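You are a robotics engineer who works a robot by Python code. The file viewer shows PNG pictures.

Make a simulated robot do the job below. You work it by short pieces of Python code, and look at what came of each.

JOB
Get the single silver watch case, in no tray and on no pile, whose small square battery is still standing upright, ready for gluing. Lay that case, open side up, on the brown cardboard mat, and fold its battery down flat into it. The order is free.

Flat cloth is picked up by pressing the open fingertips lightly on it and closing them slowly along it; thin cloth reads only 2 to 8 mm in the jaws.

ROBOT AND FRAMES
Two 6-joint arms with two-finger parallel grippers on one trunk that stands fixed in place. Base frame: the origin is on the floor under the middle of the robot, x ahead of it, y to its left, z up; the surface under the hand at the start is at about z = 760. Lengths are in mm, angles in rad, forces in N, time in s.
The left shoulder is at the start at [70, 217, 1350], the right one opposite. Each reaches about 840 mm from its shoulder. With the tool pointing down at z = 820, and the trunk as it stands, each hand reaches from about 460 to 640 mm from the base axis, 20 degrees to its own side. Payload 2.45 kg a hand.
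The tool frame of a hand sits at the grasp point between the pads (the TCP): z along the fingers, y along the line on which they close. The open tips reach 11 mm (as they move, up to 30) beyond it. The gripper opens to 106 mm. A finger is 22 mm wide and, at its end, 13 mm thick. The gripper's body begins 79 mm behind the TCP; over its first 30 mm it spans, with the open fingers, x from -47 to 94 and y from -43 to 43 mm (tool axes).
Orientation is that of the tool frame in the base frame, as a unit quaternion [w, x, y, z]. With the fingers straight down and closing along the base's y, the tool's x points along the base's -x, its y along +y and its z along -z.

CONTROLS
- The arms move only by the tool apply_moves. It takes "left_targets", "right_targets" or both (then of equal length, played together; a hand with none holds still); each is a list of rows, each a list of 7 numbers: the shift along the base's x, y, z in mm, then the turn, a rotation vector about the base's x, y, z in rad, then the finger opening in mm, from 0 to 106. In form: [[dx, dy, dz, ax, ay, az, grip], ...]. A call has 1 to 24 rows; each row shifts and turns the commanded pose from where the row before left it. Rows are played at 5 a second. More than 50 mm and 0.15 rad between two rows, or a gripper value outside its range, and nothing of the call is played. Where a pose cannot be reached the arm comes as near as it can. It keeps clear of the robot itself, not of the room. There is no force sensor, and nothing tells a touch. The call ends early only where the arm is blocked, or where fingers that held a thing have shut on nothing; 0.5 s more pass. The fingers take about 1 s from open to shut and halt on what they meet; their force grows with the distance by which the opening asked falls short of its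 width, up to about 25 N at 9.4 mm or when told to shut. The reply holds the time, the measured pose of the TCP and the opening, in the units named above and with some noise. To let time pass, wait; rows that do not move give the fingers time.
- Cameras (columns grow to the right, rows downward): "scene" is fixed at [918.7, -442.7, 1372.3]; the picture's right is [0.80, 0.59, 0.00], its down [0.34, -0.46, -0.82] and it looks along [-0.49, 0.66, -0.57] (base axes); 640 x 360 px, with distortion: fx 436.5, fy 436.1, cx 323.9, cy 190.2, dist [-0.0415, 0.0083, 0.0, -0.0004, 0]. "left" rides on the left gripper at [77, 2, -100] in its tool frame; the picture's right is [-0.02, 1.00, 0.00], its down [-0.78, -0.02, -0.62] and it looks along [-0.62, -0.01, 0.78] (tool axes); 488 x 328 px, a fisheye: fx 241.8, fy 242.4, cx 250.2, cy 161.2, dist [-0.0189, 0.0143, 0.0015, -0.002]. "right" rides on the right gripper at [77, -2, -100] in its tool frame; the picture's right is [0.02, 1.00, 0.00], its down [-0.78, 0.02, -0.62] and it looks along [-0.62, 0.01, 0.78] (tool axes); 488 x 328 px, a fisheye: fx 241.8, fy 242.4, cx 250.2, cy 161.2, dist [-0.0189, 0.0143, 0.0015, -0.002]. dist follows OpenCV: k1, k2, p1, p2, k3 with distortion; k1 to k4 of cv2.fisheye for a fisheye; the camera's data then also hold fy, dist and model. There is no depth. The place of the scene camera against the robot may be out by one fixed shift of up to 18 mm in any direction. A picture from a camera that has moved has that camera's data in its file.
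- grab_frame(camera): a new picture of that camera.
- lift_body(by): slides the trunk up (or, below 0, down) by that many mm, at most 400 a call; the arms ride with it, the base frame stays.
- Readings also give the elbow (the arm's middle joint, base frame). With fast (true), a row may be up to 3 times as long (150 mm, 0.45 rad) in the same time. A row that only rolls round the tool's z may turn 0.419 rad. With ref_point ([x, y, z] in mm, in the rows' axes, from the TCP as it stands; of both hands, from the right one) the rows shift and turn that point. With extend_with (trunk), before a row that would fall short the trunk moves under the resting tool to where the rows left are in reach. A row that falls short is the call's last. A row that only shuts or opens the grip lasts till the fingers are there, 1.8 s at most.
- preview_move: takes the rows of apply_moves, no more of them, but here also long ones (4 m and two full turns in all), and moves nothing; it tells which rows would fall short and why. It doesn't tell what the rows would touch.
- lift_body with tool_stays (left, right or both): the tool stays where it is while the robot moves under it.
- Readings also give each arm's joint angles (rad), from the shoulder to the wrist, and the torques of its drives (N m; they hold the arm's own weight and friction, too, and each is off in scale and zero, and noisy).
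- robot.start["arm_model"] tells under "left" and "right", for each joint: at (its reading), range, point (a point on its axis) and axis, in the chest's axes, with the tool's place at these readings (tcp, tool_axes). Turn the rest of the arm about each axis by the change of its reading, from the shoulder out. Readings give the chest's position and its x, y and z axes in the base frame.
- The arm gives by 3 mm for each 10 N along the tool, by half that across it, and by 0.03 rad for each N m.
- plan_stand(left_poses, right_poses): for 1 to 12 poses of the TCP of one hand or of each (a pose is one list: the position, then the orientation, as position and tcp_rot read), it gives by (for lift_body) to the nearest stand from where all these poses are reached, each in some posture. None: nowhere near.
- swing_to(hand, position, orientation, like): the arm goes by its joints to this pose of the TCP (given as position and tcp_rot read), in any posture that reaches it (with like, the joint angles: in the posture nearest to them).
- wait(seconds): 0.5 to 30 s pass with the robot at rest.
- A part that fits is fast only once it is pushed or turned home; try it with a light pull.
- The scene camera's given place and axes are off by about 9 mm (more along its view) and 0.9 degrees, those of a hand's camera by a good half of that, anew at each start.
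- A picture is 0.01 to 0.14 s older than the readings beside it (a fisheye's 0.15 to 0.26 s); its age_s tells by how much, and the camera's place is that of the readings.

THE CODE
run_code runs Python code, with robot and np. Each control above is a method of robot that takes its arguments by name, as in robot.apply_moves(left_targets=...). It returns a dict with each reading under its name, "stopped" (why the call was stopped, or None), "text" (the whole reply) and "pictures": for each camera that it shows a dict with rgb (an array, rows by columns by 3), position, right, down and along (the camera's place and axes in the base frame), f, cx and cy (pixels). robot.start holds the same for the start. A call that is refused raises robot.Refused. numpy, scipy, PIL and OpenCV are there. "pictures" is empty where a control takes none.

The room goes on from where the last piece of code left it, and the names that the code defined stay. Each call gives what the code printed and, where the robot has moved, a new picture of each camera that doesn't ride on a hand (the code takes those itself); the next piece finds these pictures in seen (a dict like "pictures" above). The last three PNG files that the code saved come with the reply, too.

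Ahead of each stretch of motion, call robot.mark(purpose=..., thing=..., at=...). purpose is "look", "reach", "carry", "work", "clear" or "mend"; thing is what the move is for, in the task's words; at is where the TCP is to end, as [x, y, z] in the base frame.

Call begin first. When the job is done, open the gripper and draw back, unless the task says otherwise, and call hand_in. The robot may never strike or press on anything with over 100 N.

Request:
begin()

```text
The code runs in /workdir/runs/start0.
clock: 0.0
left_position: [256.7, 776.0, 965.8]
left_tcp_rot: [-0.001, 0.0, 1.0, -0.001]
left_opening: 106.0
left_joint angles: [-0.037, 1.293, 0.0, 0.609, 1.44, -1.323, -0.951]
left_joint torques: [5.15, 20.34, -1.89, -0.67, 0.0, 0.16, -0.07]
left_elbow: [95.5, 503.5, 1271.0]
right_position: [641.1, -215.3, 900.8]
right_tcp_rot: [-0.001, -0.001, 1.0, -0.001]
right_opening: 105.8
right_joint angles: [0.909, 0.002, 0.0, 0.529, 0.002, -1.436, -0.002]
right_joint torques: [21.03, -0.27, -0.46, 7.85, -0.06, 0.06, 0.04]
right_elbow: [322.8, -216.5, 1192.6]
trunk travel left (down, up): [-823.0, 117.0]
chest position: [3.1, 1.0, 1349.8]
chest axes: [[1.0, 0.0, -0.0028], [0.0, 1.0, -0.0019], [0.0028, 0.0019, 1.0]]
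at 0 s; pictures: scene
```

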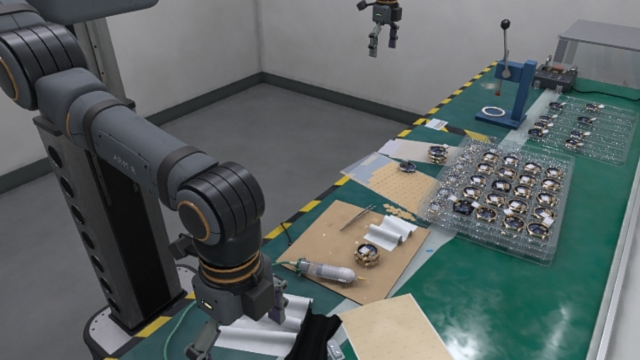

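```python
from PIL import Image
import cv2
print(robot.start.keys())
print(robot.start['arm_model'])
P={}
for c in ['scene','left','right']:
    r=robot.grab_frame(camera=c)
    p=r['pictures'][c]; P[c]=p
    print(c,{k:v for k,v in p.items() if k!='rgb'})
im=Image.fromarray(P['scene']['rgb'])
im.crop((270,110,510,320)).resize((1440,1260),Image.BICUBIC).save('a.png')
Image.fromarray(P['left']['rgb']).resize((976,656),Image.BICUBIC).save('l.png')
Image.fromarray(P['right']['rgb']).resize((976,656),Image.BICUBIC).save('r.png')
```

```text
dict_keys(['stopped', 'text', 'clock', 'left_position', 'left_tcp_rot', 'left_opening', 'left_joint angles', 'left_joint torques', 'left_elbow', 'right_position', 'right_tcp_rot', 'right_opening', 'right_joint angles', 'right_joint torques', 'right_elbow', 'trunk travel left (down, up)', 'chest position', 'chest axes', 'pictures', 'arm_model'])
{'left': {'at': [-0.03578, 1.29346, 0.0, 0.6086, 1.44042, -1.32296, -0.95086], 'range': [[-1.15192, 2.96706], [-0.40143, 2.56563], [0.0, 0.0], [0.03491, 2.51327], [-2.86234, 2.86234], [-2.00713, 0.95993], [-3.00197, 3.00197]], 'point': [[66.3, 145.1, 0.9], [66.3, 214.1, 1.0], [65.5, 300.0, -23.2], [93.1, 500.5, -80.8], [126.9, 598.2, -109.6], [250.6, 771.3, -162.6], [250.8, 771.4, -217.6]], 'axis': [[0.0, -1.0, -0.0019], [0.9995, 0.0001, -0.033], [0.0, 0.0, 0.0], [-0.0318, -0.272, -0.9618], [-0.564, -0.7895, 0.2419], [0.814, -0.5809, 0.0021], [-0.0037, -0.0016, 1.0]], 'slides': [False, False, False, False, False, False, False], 'tcp': [251.4, 771.6, -379.6], 'tool_axes': [[-1.0, -0.0001, -0.0037], [-0.0001, 1.0, 0.0016], [0.0037, 0.0016, -1.0]]}, 'right': {'at': [0.90879, 0.00157, 0.0, 0.52883, 0.00192, -1.43606, -0.00157], 'range': [[-1.15192, 2.96706], [-0.40143, 2.56563], [0.0, 0.0], [0.03491,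 2.51327], [-2.86234, 2.86234], [-2.00713, 0.95993], [-3.00197, 3.00197]], 'point': [[66.3, -150.2, 0.3], [66.3, -219.3, 0.2], [136.8, -219.3, -54.5], [319.6, -219.4, -158.7], [418.1, -219.5, -201.4], [635.4, -219.8, -229.9], [635.7, -219.6, -284.9]], 'axis': [[0.0, -1.0, -0.0019], [-0.6125, 0.0015, -0.7905], [0.0, 0.0, 0.0], [-0.0013, -1.0, -0.0009], [0.9915, -0.0012, -0.13], [-0.0015, -1.0, -0.0027], [0.0044, 0.0027, -1.0]], 'slides': [False, False, False, False, False, False, False], 'tcp': [636.4, -219.2, -446.9], 'tool_axes': [[-1.0, -0.0001, -0.0044], [-0.0001, 1.0, 0.0027], [0.0044, 0.0027, -1.0]]}}
scene {'position': array([ 918.7, -442.7, 1372.3]), 'right': array([0.8042, 0.5944, 0.    ]), 'down': array([ 0.3396, -0.4594, -0.8207]), 'along': array([-0.4879,  0.66  , -0.5713]), 'f': 436.5, 'cx': 323.9, 'cy': 190.2, 'fy': 436.1, 'dist': array([-0.0415,  0.0083,  0.    , -0.0004,  0.    ]), 'model': 'radial', 'age_s': 0.107}
left {'position': array([ 179. ,  776.9, 1065.3]), 'right': array([ 0.0209,  0.9998, -0.0025]), 'down': array([ 0.7841, -0.0149,  0.6204]), 'along': array([ 0.6203, -0.015 , -0.7843]), 'f': 241.8, 'cx': 250.2, 'cy': 161.2, 'fy': 242.4, 'dist': array([-0.0189,  0.0143,  0.0015, -0.002 ]), 'model': 'fisheye', 'age_s': 0.167}
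right {'position': array([ 563.9, -217.9,  999.9]), 'right': array([-0.0227,  0.9998, -0.0012]), 'down': array([0.7836, 0.0185, 0.621 ]), 'along': array([ 0.6208,  0.0132, -0.7838]), 'f': 241.8, 'cx': 250.2, 'cy': 161.2, 'fy': 242.4, 'dist': array([-0.0189,  0.0143,  0.0015, -0.002 ]), 'model': 'fisheye', 'age_s': 0.204}
at 0 s; pictures: a.png, l.png, r.png
```

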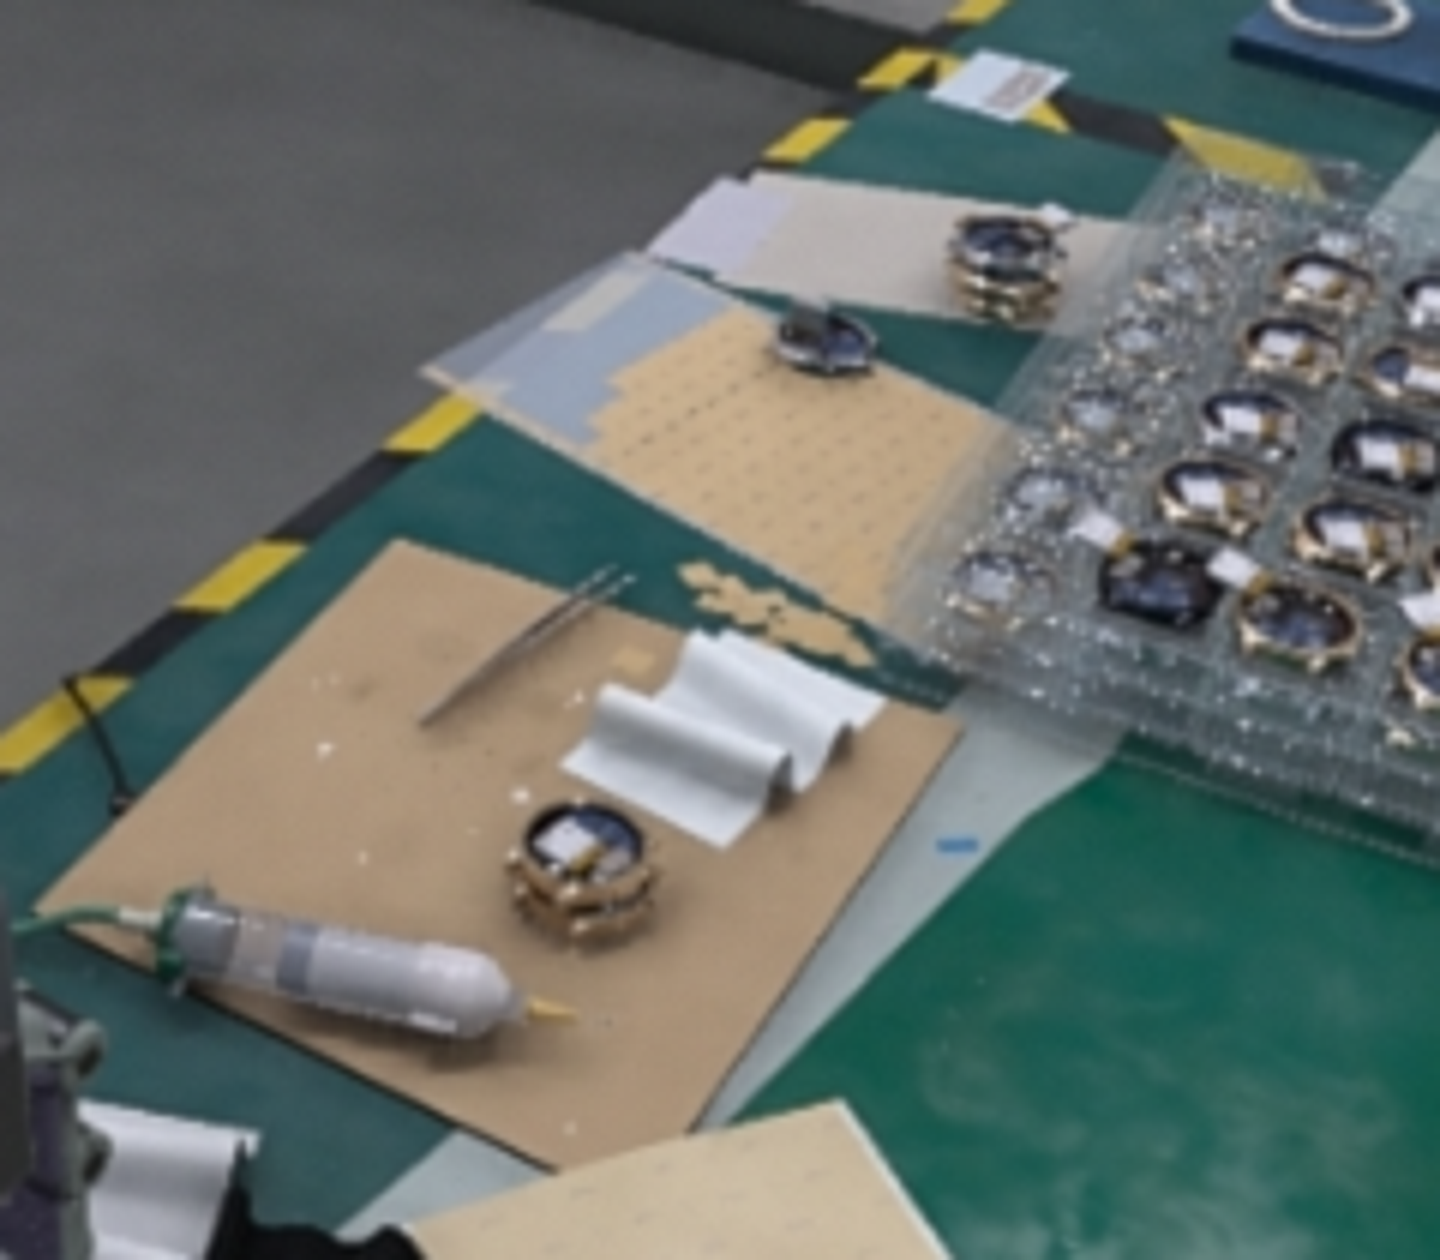

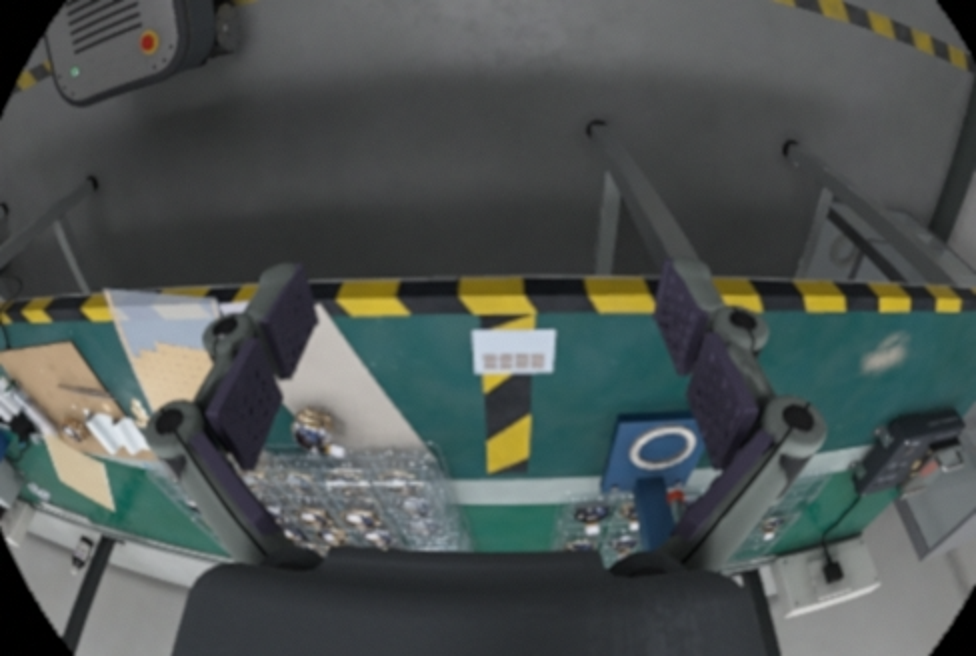

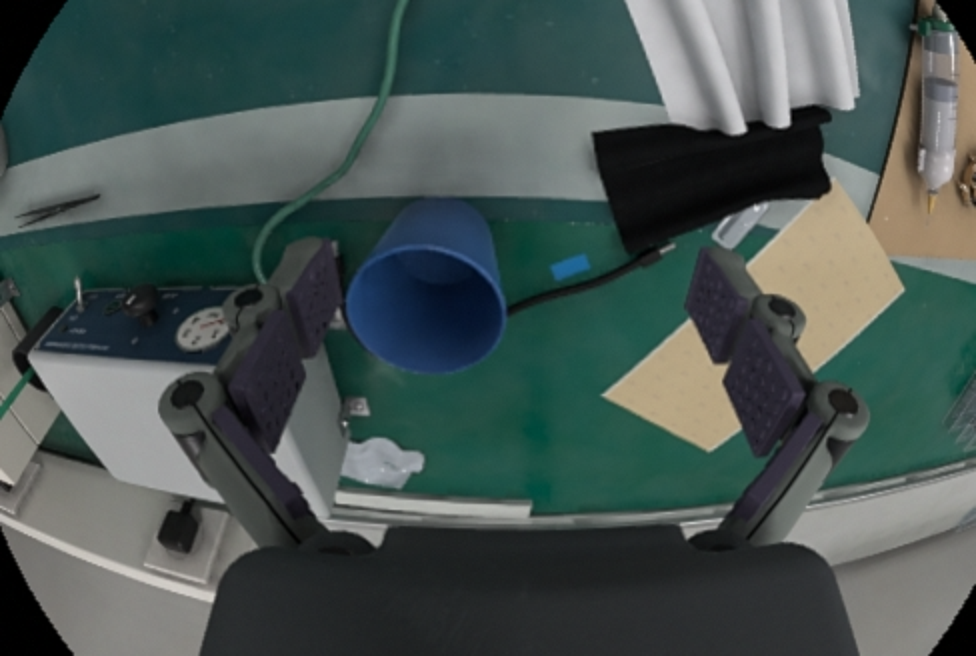

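```python
from scipy.spatial.transform import Rotation as Rot
def Kof(p): return np.array([[p['f'],0,p['cx']],[0,p['fy'],p['cy']],[0,0,1.]])
def ray(p,u,v):
    pt=np.array([[[u,v]]],float)
    if p['model']=='fisheye': n=cv2.fisheye.undistortPoints(pt,Kof(p),np.array(p['dist'],float))[0,0]
    else: n=cv2.undistortPoints(pt,Kof(p),np.array(p['dist'],float))[0,0]
    d=n[0]*np.array(p['right'])+n[1]*np.array(p['down'])+np.array(p['along'])
    return d/np.linalg.norm(d)
def onz(p,u,v,z):
    d=ray(p,u,v); o=np.array(p['position']); return o+d*(z-o[2])/d[2]
def proj(p,X):
    X=np.atleast_2d(np.array(X,float))-np.array(p['position'])
    C=np.stack([X@p['right'],X@p['down'],X@p['along']],1)
    if p['model']=='fisheye': uv,_=cv2.fisheye.projectPoints(C[:,None,:].copy(),np.zeros(3),np.zeros(3),Kof(p),np.array(p['dist'],float))
    else: uv,_=cv2.projectPoints(C,np.zeros(3),np.zeros(3),Kof(p),np.array(p['dist'],float))
    return uv[:,0,:]
def avg(cam,n=8):
    acc=0
    for i in range(n):
        p=robot.grab_frame(camera=cam)['pictures'][cam]; acc=acc+p['rgb'].astype(float)
    p=dict(p); p['rgb']=np.clip(acc/n+.5,0,255).astype(np.uint8); return p
def crop(p,box,s,name):
    im=Image.fromarray(p['rgb']).crop(box); im=im.resize((im.width*s,im.height*s),Image.BICUBIC); im.save(name); return im
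def ortho(p,x0,x1,y0,y1,z,s,name=None,grid=50):
    # image up = +x, left = +y
    xs=np.arange(x1,x0,-1/s); ys=np.arange(y1,y0,-1/s)
    X,Y=np.meshgrid(xs,ys,indexing='ij')
    uv=proj(p,np.stack([X.ravel(),Y.ravel(),np.full(X.size,z)],1)).astype(np.float32)
    im=cv2.remap(p['rgb'],uv[:,0].reshape(X.shape),uv[:,1].reshape(X.shape),cv2.INTER_CUBIC).copy()
    if grid:
        for x in range(int(np.ceil(x0/grid)*grid),int(x1)+1,grid):
            r=int((x1-x)*s); cv2.line(im,(0,r),(14,r),(255,0,0),1); cv2.putText(im,str(x),(14,r+4),0,0.45,(255,0,0),1)
            for y in range(int(np.ceil(y0/grid)*grid),int(y1)+1,grid):
                cv2.drawMarker(im,(int((y1-y)*s),r),(255,0,0),cv2.MARKER_CROSS,5)
        for y in range(int(np.ceil(y0/grid)*grid),int(y1)+1,grid):
            c=int((y1-y)*s); cv2.putText(im,str(y),(c-12,14),0,0.45,(255,0,0),1)
    if name: Image.fromarray(im).save(name)
    return im
S0=avg('scene',12)
for n,(u,v,z) in dict(case=(407.5,167,768),pile=(437.5,152,790),pile2=(367,250,785),m1=(336,200,762),m2=(430,231,762),m3=(276,262,762)).items():
    print(n,onz(S0,u,v,z))
crop(S0,(385,135,460,185),16,'a.png')
ortho(S0,300,750,-50,600,762,2,'b.png')
crop(S0,(320,40,640,280),4,'c.png')
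```

```text
case [515.85702498 471.99223536 768.        ]
pile [559.72177904 555.3847862  790.        ]
pile2 [608.07654776 120.31506018 785.        ]
m1 [444.76399133 246.67348277 762.        ]
m2 [673.99325833 274.45409314 762.        ]
m3 [469.34927407   5.48930991 762.        ]
at 0 s; pictures: a.png, b.png, c.png
```

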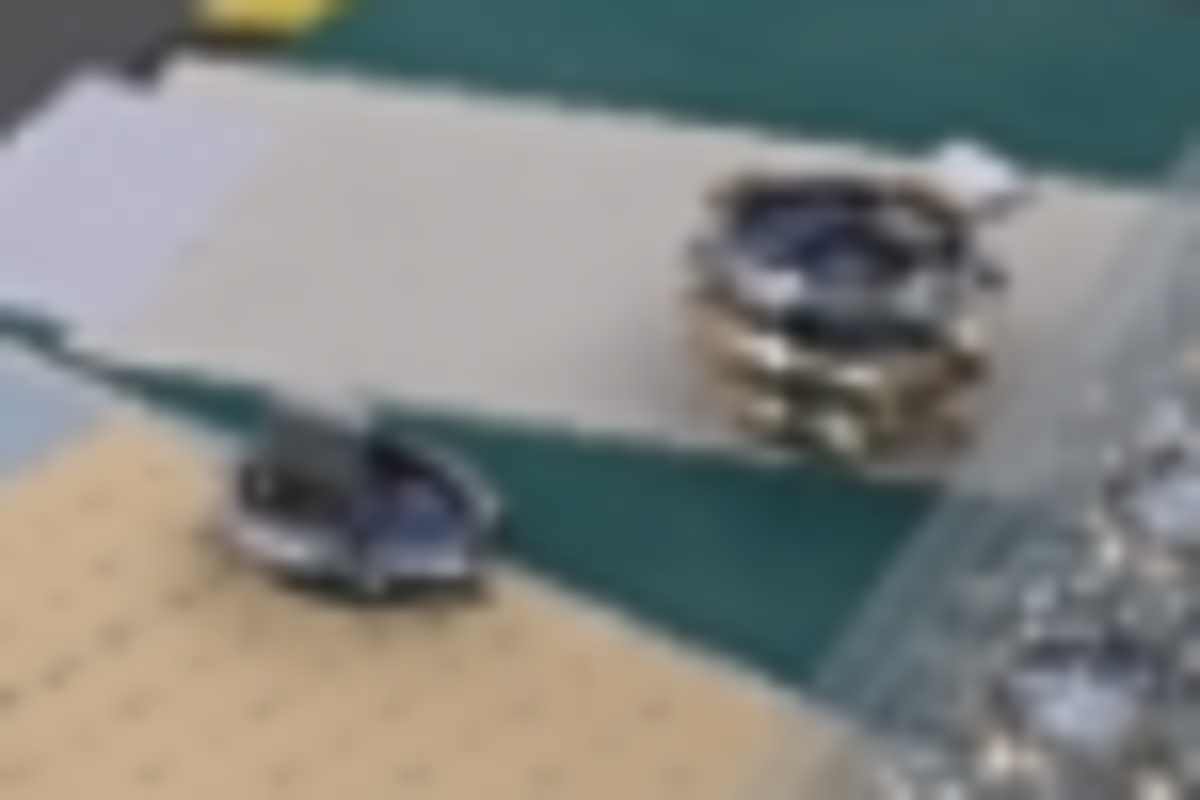

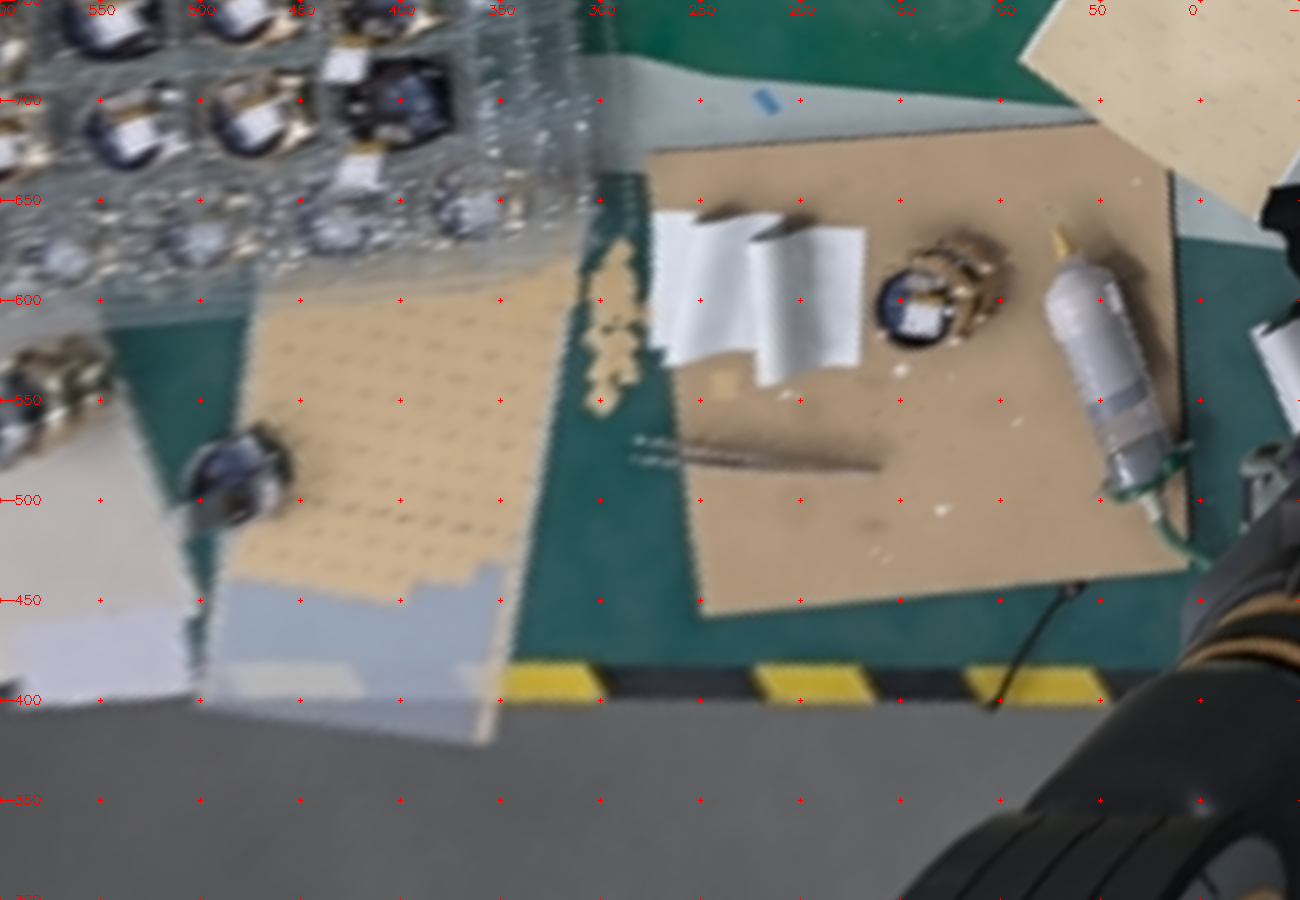

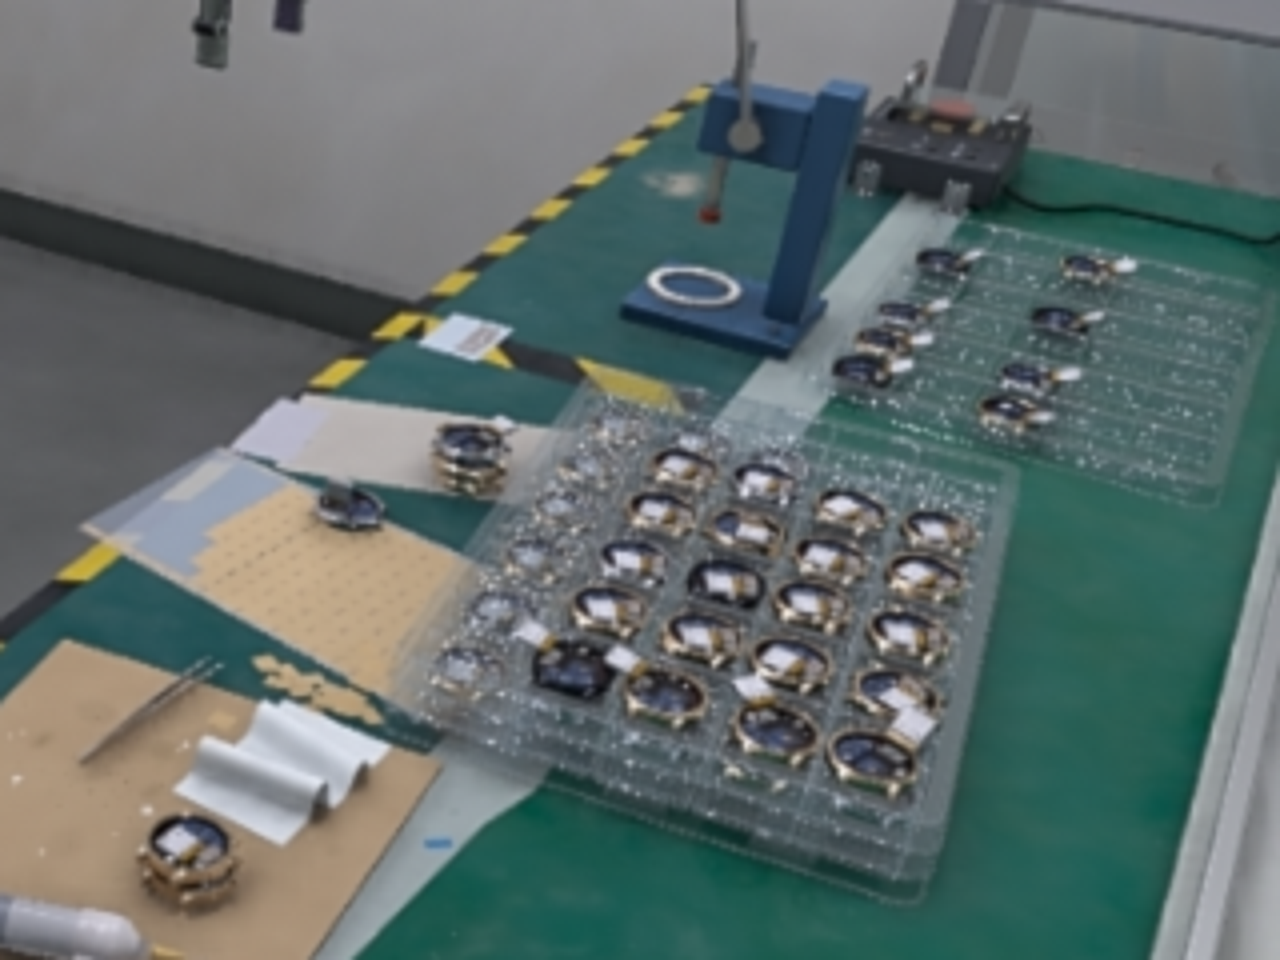

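```python
def q2R(q): return Rot.from_quat([q[1],q[2],q[3],q[0]])
def R2q(R): q=R.as_quat(); return [q[3],q[0],q[1],q[2]]
DOWN=q2R([0,0,1,0])
def yawR(deg): return Rot.from_euler('z',deg,degrees=True)*DOWN
for yaw in [0,45,90,-45,-90]:
    for pos in [[515,472,775],[495,115,775]]:
        r=robot.plan_stand(left_poses=[pos+R2q(yawR(yaw))])
        print(yaw,pos,r['text'][:200])
d=np.array([505,472,860])-np.array(robot.start['left_position'])
print(robot.preview_move(left_targets=[[*d,0,0,0,106],[10,0,-85,0,0,0,106],[0,0,60,0,0,0,106],[-20,-355,0,0,0,0,106],[0,0,-60,0,0,0,106]])['text'])
L0=avg('left',8)
print(proj(L0,[515,472,768]))
crop(L0,(0,120,200,280),6,'a.png')
```

```text
0 [515, 472, 775] by: -300.0
0 [495, 115, 775] by: None
45 [515, 472, 775] by: -300.0
45 [495, 115, 775] by: None
90 [515, 472, 775] by: -300.0
90 [495, 115, 775] by: None
-45 [515, 472, 775] by: -300.0
-45 [495, 115, 775] by: None
-90 [515, 472, 775] by: -300.0
-90 [495, 115, 775] by: None
left hand would fall short: row 4, 5 (row 4: the arm would meet the robot's body; short by 37.0 mm and 0.0 rad; the last pose is in reach with the trunk moved by 50.0 mm; with extend_with the robot looks for a place from which the rows are in reach)
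[[110.0481538  200.71731684]]
at 0 s; pictures: scene, a.png
```

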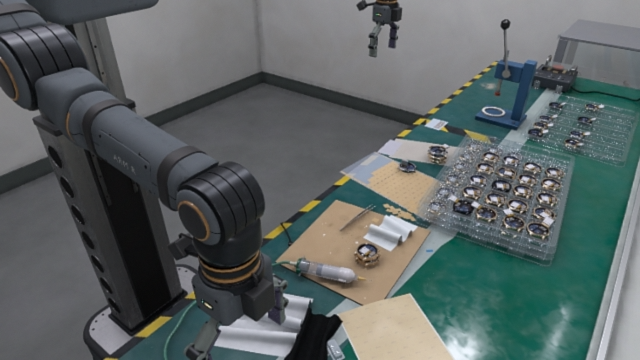

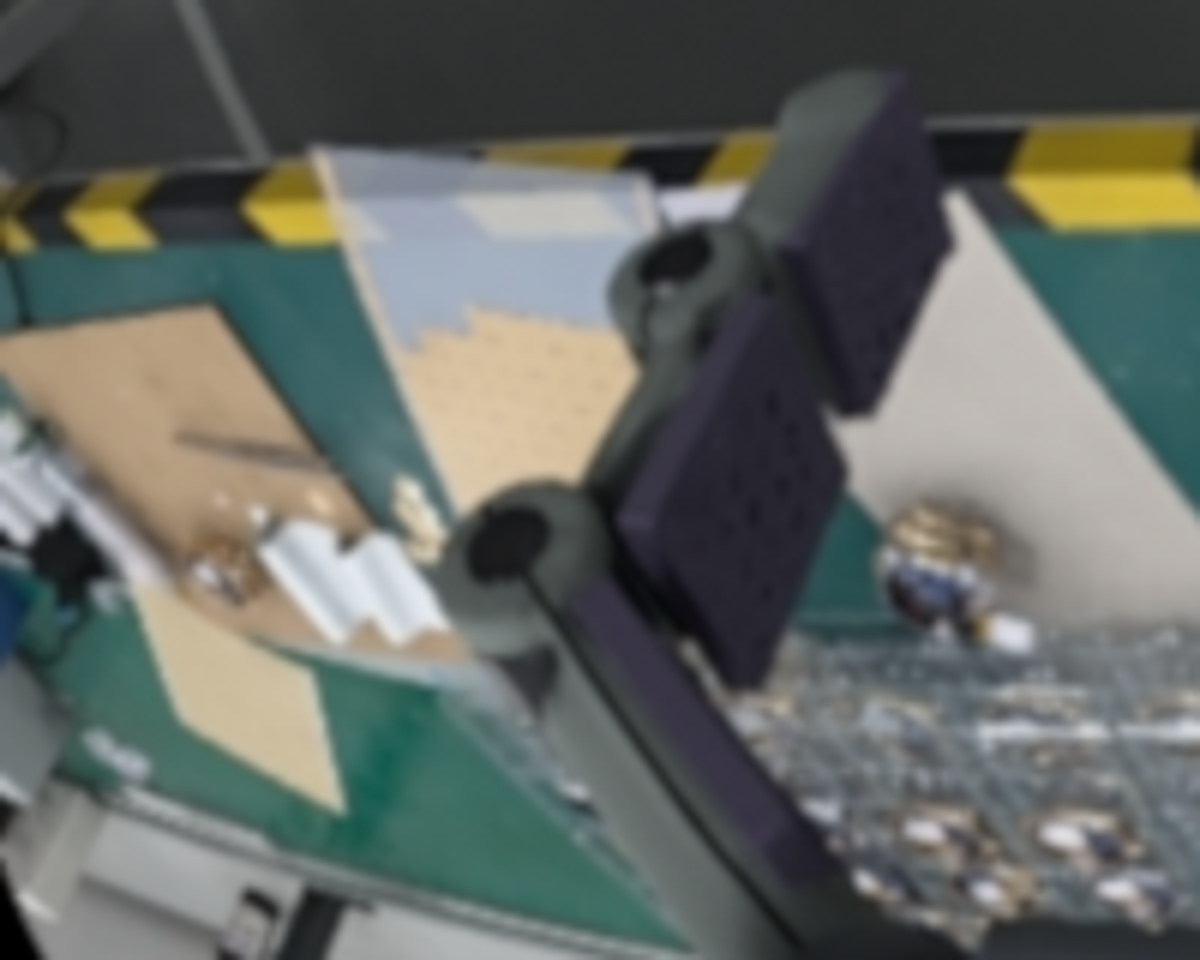

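```python
p0=np.array(robot.start['left_position'])
def prev(poses,grip=106,cur=None,**kw):
    pp,RR=cur if cur else (p0,DOWN)
    rows=[]
    for pos,R in poses:
        pos=np.array(pos,float)
        rows.append([*(pos-pp),*(R*RR.inv()).as_rotvec(),grip]); pp,RR=pos,R
    return robot.preview_move(left_targets=rows,**kw)['text']
for x,y in [(482,200),(482,170),(485,150),(490,130),(510,130),(510,110),(530,110),(540,110),(545,130),(650,180),(660,100)]:
    print(x,y,prev([([505,472,860],DOWN),([x,y,830],DOWN),([x,y,778],DOWN)]))
```

```text
482 200 every row is in reach
482 170 every row is in reach
485 150 left hand would fall short: row 2, 3 (row 2: the arm would meet the robot's body; short by 7.0 mm and 0.0 rad; another posture of the arm reaches the last pose; with extend_with the robot looks for a place from which the rows are in reach)
490 130 left hand would fall short: row 2, 3 (row 2: the arm would meet the robot's body; short by 27.0 mm and 0.0 rad; the last pose is in reach with the trunk moved by 50.0 mm; with extend_with the robot looks for a place from which the rows are in reach)
510 130 left hand would fall short: row 2, 3 (row 2: the arm would meet the robot's body; short by 22.0 mm and 0.0 rad; the last pose is in reach with the trunk moved by 50.0 mm; with extend_with the robot looks for a place from which the rows are in reach)
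510 110 left hand would fall short: row 2, 3 (row 2: the arm would meet the robot's body; short by 44.0 mm and 0.0 rad; the last pose is in reach with the trunk moved by 50.0 mm; with extend_with the robot looks for a place from which the rows are in reach)
530 110 left hand would fall short: row 2, 3 (row 2: the arm would meet the robot's body; short by 28.0 mm and 0.0 rad; another posture of the arm reaches the last pose; with extend_with the robot looks for a place from which the rows are in reach)
540 110 left hand would fall short: row 2 (row 2: the arm would meet the robot's body; short by 16.0 mm and 0.0 rad; another posture of the arm reaches the last pose; with extend_with the robot looks for a place from which the rows are in reach)
545 130 every row is in reach
650 180 left hand would fall short: row 2, 3 (row 2: the arm is stretched; short by 62.0 mm and 0.0 rad; the last pose is in reach with the trunk moved by -150.0 mm; with extend_with the robot looks for a place from which the rows are in reach)
660 100 left hand would fall short: row 2, 3 (row 2: the arm is stretched; short by 100.0 mm and 0.0 rad; the last pose is in reach with the trunk moved by -200.0 mm; with extend_with the robot looks for a place from which the rows are in reach)
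at 0 s; pictures: scene
```

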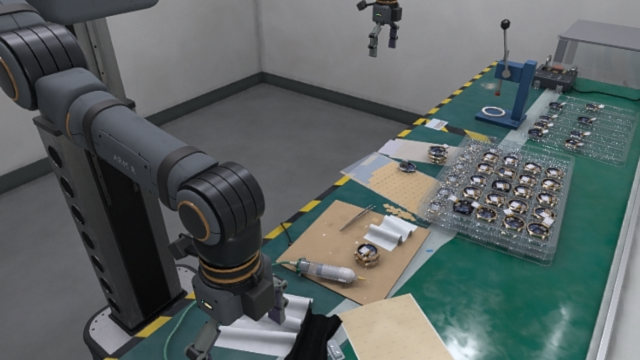

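```python
cmd={'p':p0.copy(),'R':DOWN,'g':106.}
last={}
def rows_for(wps,step=40,astep=0.12,ease=True,nmin=1):
    # wps: list of (pos,R,grip); polyline with eased timing
    pts=[(cmd['p'],cmd['R'],cmd['g'])]+[(np.array(p,float),R,float(g)) for p,R,g in wps]
    L=[max(np.linalg.norm(b[0]-a[0])/step,(b[1]*a[1].inv()).magnitude()/astep,1e-6) for a,b in zip(pts,pts[1:])]
    cum=np.r_[0,np.cumsum(L)]; T=cum[-1]
    n=max(nmin,int(np.ceil(T*(1.22 if ease else 1))))
    ts=np.arange(1,n+1)/n
    if ease and n>2:
        a=0.18; f=lambda t: (t*t/(2*a) if t<a else (t-a/2 if t<1-a else 1-a-(1-t)**2/(2*a)))/(1-a)
        ts=np.array([f(t) for t in ts])
    rows=[]; pp,RR=pts[0][0],pts[0][1]
    for t in ts*T:
        i=min(np.searchsorted(cum,t-1e-9)-1,len(L)-1); i=max(i,0); u=min((t-cum[i])/L[i],1)
        a,b=pts[i],pts[i+1]
        p=a[0]+(b[0]-a[0])*u; R=Rot.from_rotvec((b[1]*a[1].inv()).as_rotvec()*u)*a[1]; g=a[2]+(b[2]-a[2])*u
        rows.append([*map(float,p-pp),*map(float,(R*RR.inv()).as_rotvec()),float(np.clip(g,0,106))]); pp,RR=p,R
    return rows,pts[-1]
def show(r):
    print('stopped',r['stopped'],'t',r['clock'],'pos',r['left_position'],'rot',r['left_tcp_rot'],'open',r['left_opening'])
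    print('  q',r['left_joint angles'],'tau',r['left_joint torques'],'chest',r['chest position'])
def go(wps,kw={},**k):
    rows,end=rows_for(wps,**k)
    pv=robot.preview_move(left_targets=rows)['text']
    if 'every row is in reach' not in pv and not kw:
        print('NOT MOVED',pv); return None
    r=robot.apply_moves(left_targets=rows,**kw)
    cmd['p'],cmd['R'],cmd['g']=end; last['r']=r; show(r)
    if r['stopped']: print(r['text'])
    return r
robot.mark(purpose='reach',thing='single silver watch case',at=[498,478,845])
r=go([([498,478,845],DOWN,85)])
print(r['text'])
L1=avg('left',10)
print({k:v for k,v in L1.items() if k!='rgb'})
crop(L1,(0,0,488,328),2,'l.png')
u,v=proj(L1,[515,472,768])[0].astype(int); print(u,v)
crop(L1,(u-55,v-55,u+55,v+55),10,'a.png')
```

```text
stopped None t 4.0 pos [495.0, 474.6, 845.1] rot [-0.002, 0.0, 1.0, 0.002] open 85.1
  q [0.379, 0.546, 0.0, 1.014, 0.504, -1.466, -0.278] tau [12.61, 10.87, -1.82, 5.66, 0.14, 0.02, -0.02] chest [5.1, 0.6, 1349.8]
clock: 4.0
left_position: [495.0, 474.6, 845.1]
left_tcp_rot: [-0.002, 0.0, 1.0, 0.002]
left_opening: 85.1
left_joint angles: [0.379, 0.546, 0.0, 1.014, 0.504, -1.466, -0.278]
left_joint torques: [12.61, 10.87, -1.82, 5.66, 0.14, 0.02, -0.02]
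left_elbow: [190.0, 369.4, 1125.4]
right_position: [642.8, -215.0, 898.8]
right_tcp_rot: [-0.001, -0.001, 1.0, -0.001]
right_opening: 105.8
right_joint angles: [0.911, 0.0, 0.0, 0.524, -0.002, -1.435, 0.0]
right_joint torques: [21.42, -0.67, -0.75, 7.12, -0.02, 0.06, -0.02]
right_elbow: [323.2, -217.9, 1193.7]
left joints allow a turn about the tool's z of: [2.618, -3.142]
trunk travel left (down, up): [-823.0, 117.0]
chest position: [5.1, 0.6, 1349.8]
chest axes: [[1.0, 0.0, -0.0034], [0.0, 1.0, -0.001], [0.0034, 0.001, 1.0]]
{'position': array([419.8, 476.6, 946.9]), 'right': array([0.0194, 0.9998, 0.0019]), 'down': array([ 0.7853, -0.0165,  0.6187]), 'along': array([ 0.6187, -0.0105, -0.7856]), 'f': 241.8, 'cx': 250.2, 'cy': 161.2, 'fy': 242.4, 'dist': array([-0.0189,  0.0143,  0.0015, -0.002 ]), 'model': 'fisheye', 'age_s': 0.162}
246 118
at 4 s; pictures: scene, l.png, a.png
```

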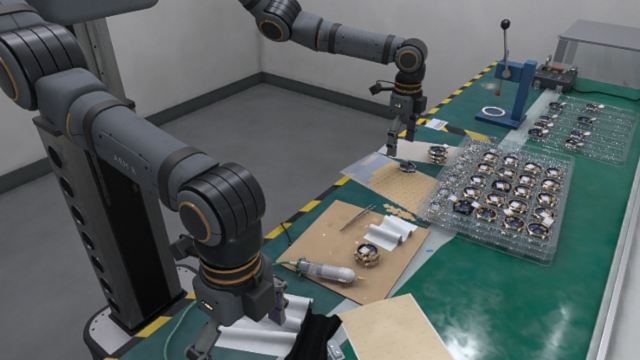

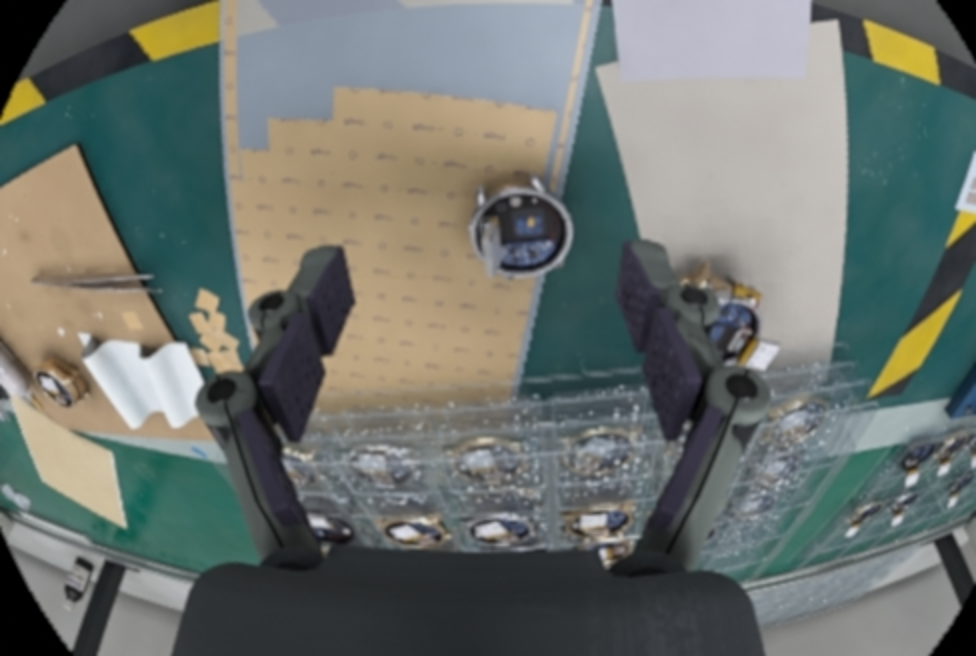

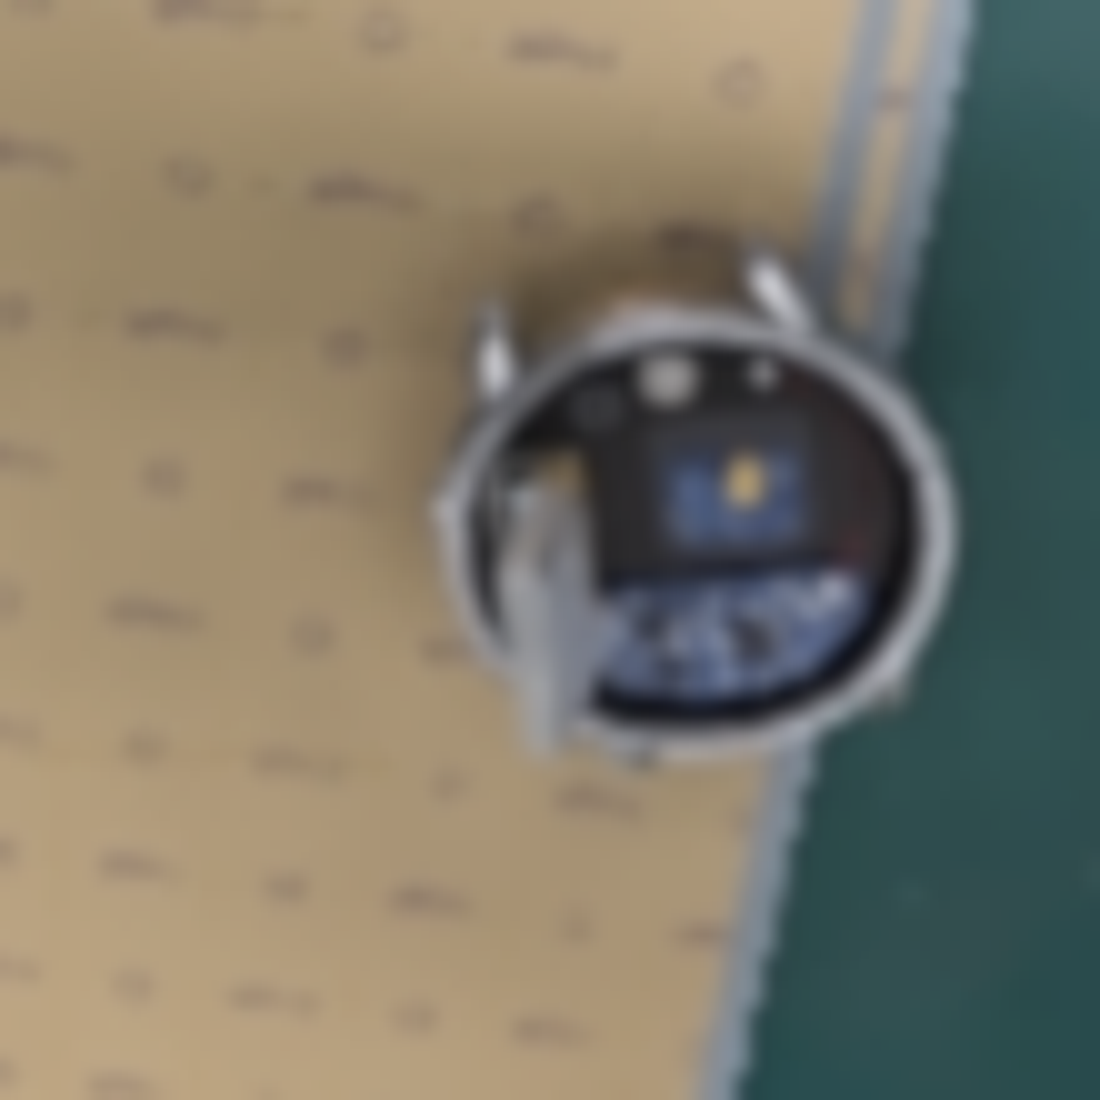

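```python
def meas(n=10):
    ps=[];qs=[];os=[];ta=[]
    for i in range(n):
        r=robot.grab_frame(camera='left')
        if 'left_position' not in r: print(r.keys()); return
        ps.append(r['left_position']);qs.append(r['left_tcp_rot']);os.append(r['left_opening']);ta.append(r['left_joint torques'])
    return np.mean(ps,0),np.std(ps,0),np.mean(qs,0),np.mean(os),np.mean(ta,0),np.std(ta,0)
print(meas())
ortho(L1,470,560,435,525,772,11,'a.png',grid=10)
a=ortho(L1,380,700,100,700,761,2); b=ortho(L0,380,700,100,700,761,2)
Image.fromarray(np.vstack([a,b])).save('b.png')
S1=avg('scene',10)
ortho(S0,380,700,100,700,761,2,'c.png')
```

```text
dict_keys(['stopped', 'text', 'taken', 'pictures'])
None
at 4 s; pictures: a.png, b.png, c.png
```

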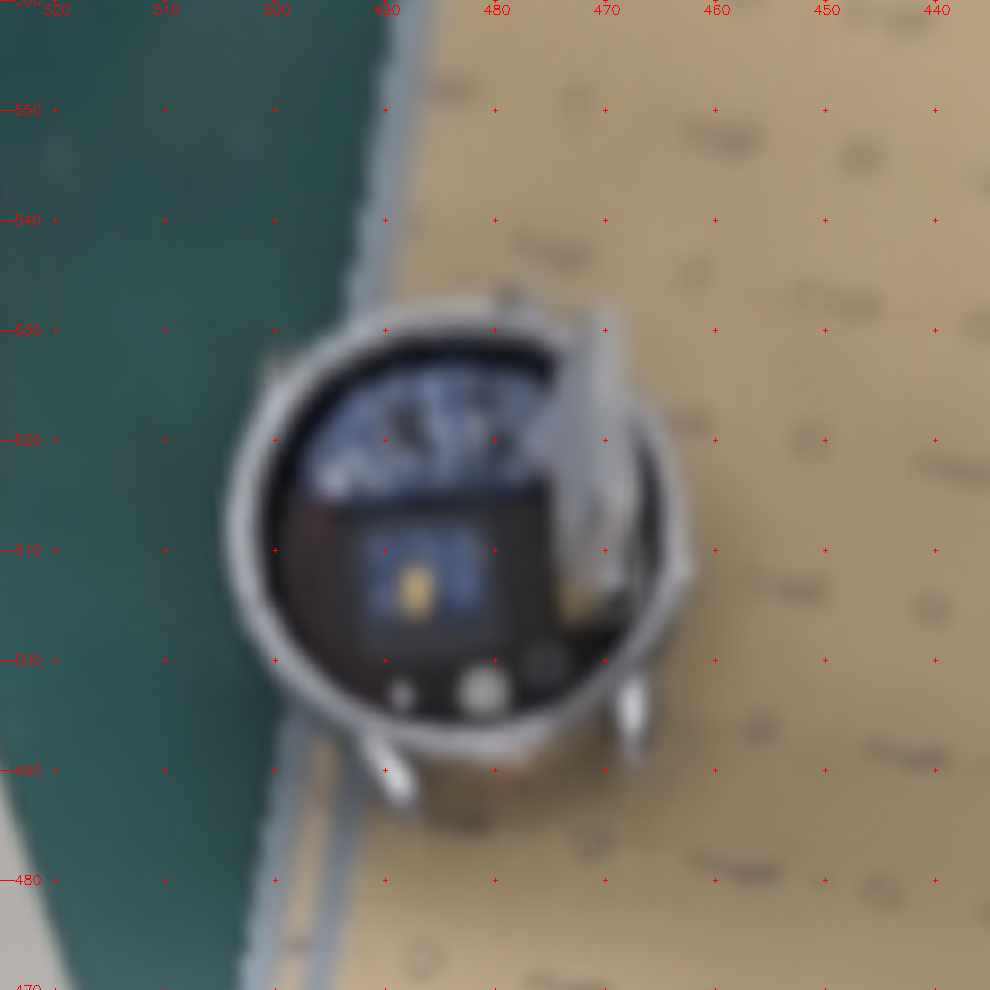

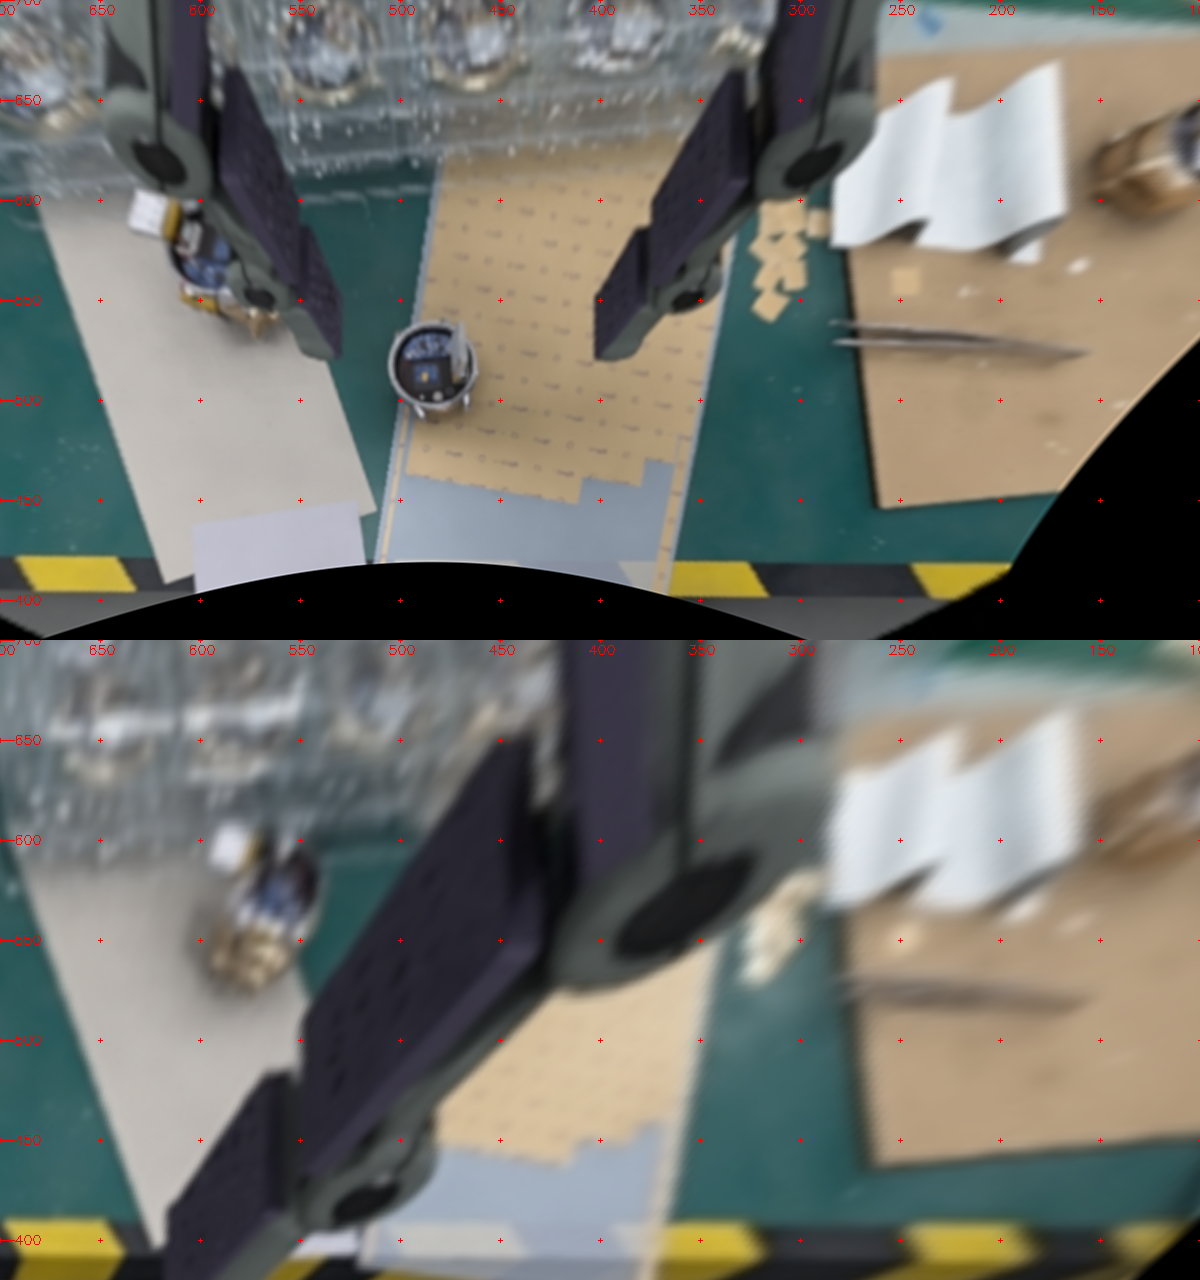

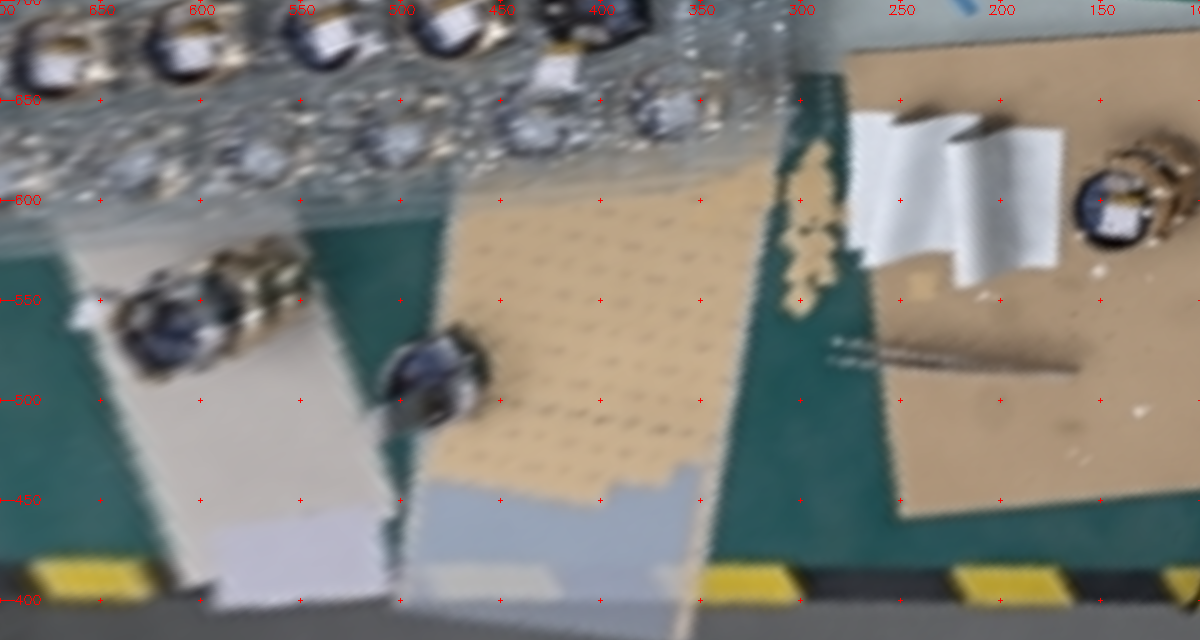

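```python
def cropg(p,box,s,step=10,gamma=1.0):
    a=(255*(p['rgb']/255.)**gamma).astype(np.uint8)
    im=np.array(Image.fromarray(a).crop(box).resize(((box[2]-box[0])*s,(box[3]-box[1])*s),Image.BICUBIC))
    for u in range((box[0]//step+1)*step,box[2],step):
        c=int((u-box[0]+.5)*s); cv2.putText(im,str(u),(c-12,12),0,0.4,(255,255,0),1)
        for v in range((box[1]//step+1)*step,box[3],step):
            r=int((v-box[1]+.5)*s); cv2.drawMarker(im,(c,r),(255,0,0),cv2.MARKER_CROSS,5)
    for v in range((box[1]//step+1)*step,box[3],step):
        cv2.putText(im,str(v),(0,int((v-box[1]+.5)*s)+4),0,0.4,(255,255,0),1)
    return im
def sv(a,n): Image.fromarray(a).save(n)
sv(np.hstack([cropg(L0,(95,120,175,240),8,gamma=.6),cropg(L0,(315,120,395,240),8,gamma=.6)]),'a.png')
sv(np.hstack([cropg(L1,(110,110,190,230),8,gamma=.6),cropg(L1,(295,110,375,230),8,gamma=.6)]),'b.png')
R0=avg('right',8)
sv(np.hstack([cropg(R0,(100,110,180,230),8,gamma=.6),cropg(R0,(330,110,410,230),8,gamma=.6)]),'c.png')
TC=dict(L1); TC.update(position=np.array([77,2,-100.]),right=np.array([-0.02,1,0]),down=np.array([-0.783,-0.016,-0.622]),along=np.array([-0.622,-0.013,0.783]))
for g in [106,85,42,0]:
    for z in [11,20,30]:
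        print(g,z,np.round(proj(TC,[[11,-g/2,z],[-11,-g/2,z],[11,g/2,z],[-11,g/2,z]]),1).tolist())
```

```text
106 11 [[155.4, 132.0], [163.9, 162.4], [343.7, 128.6], [336.6, 159.6]]
106 20 [[160.1, 124.0], [167.6, 153.6], [338.9, 120.8], [332.8, 150.9]]
106 30 [[164.9, 116.1], [171.5, 144.8], [334.1, 113.0], [328.8, 142.1]]
85 11 [[172.4, 131.1], [179.7, 162.1], [326.3, 128.4], [320.4, 159.9]]
85 20 [[176.4, 123.1], [182.9, 153.3], [322.3, 120.4], [317.2, 151.0]]
85 30 [[180.5, 115.1], [186.2, 144.3], [318.2, 112.5], [314.0, 142.1]]
42 11 [[210.0, 129.6], [214.3, 161.6], [288.1, 128.2], [285.4, 160.4]]
42 20 [[212.2, 121.5], [216.0, 152.5], [286.0, 120.1], [283.8, 151.4]]
42 30 [[214.4, 113.5], [217.7, 143.4], [283.9, 112.1], [282.1, 142.3]]
0 11 [[248.9, 128.6], [249.8, 161.0], [248.9, 128.6], [249.8, 161.0]]
0 20 [[249.0, 120.5], [249.8, 151.9], [249.0, 120.5], [249.8, 151.9]]
0 30 [[249.1, 112.4], [249.8, 142.8], [249.1, 112.4], [249.8, 142.8]]
at 4 s; pictures: a.png, b.png, c.png
```

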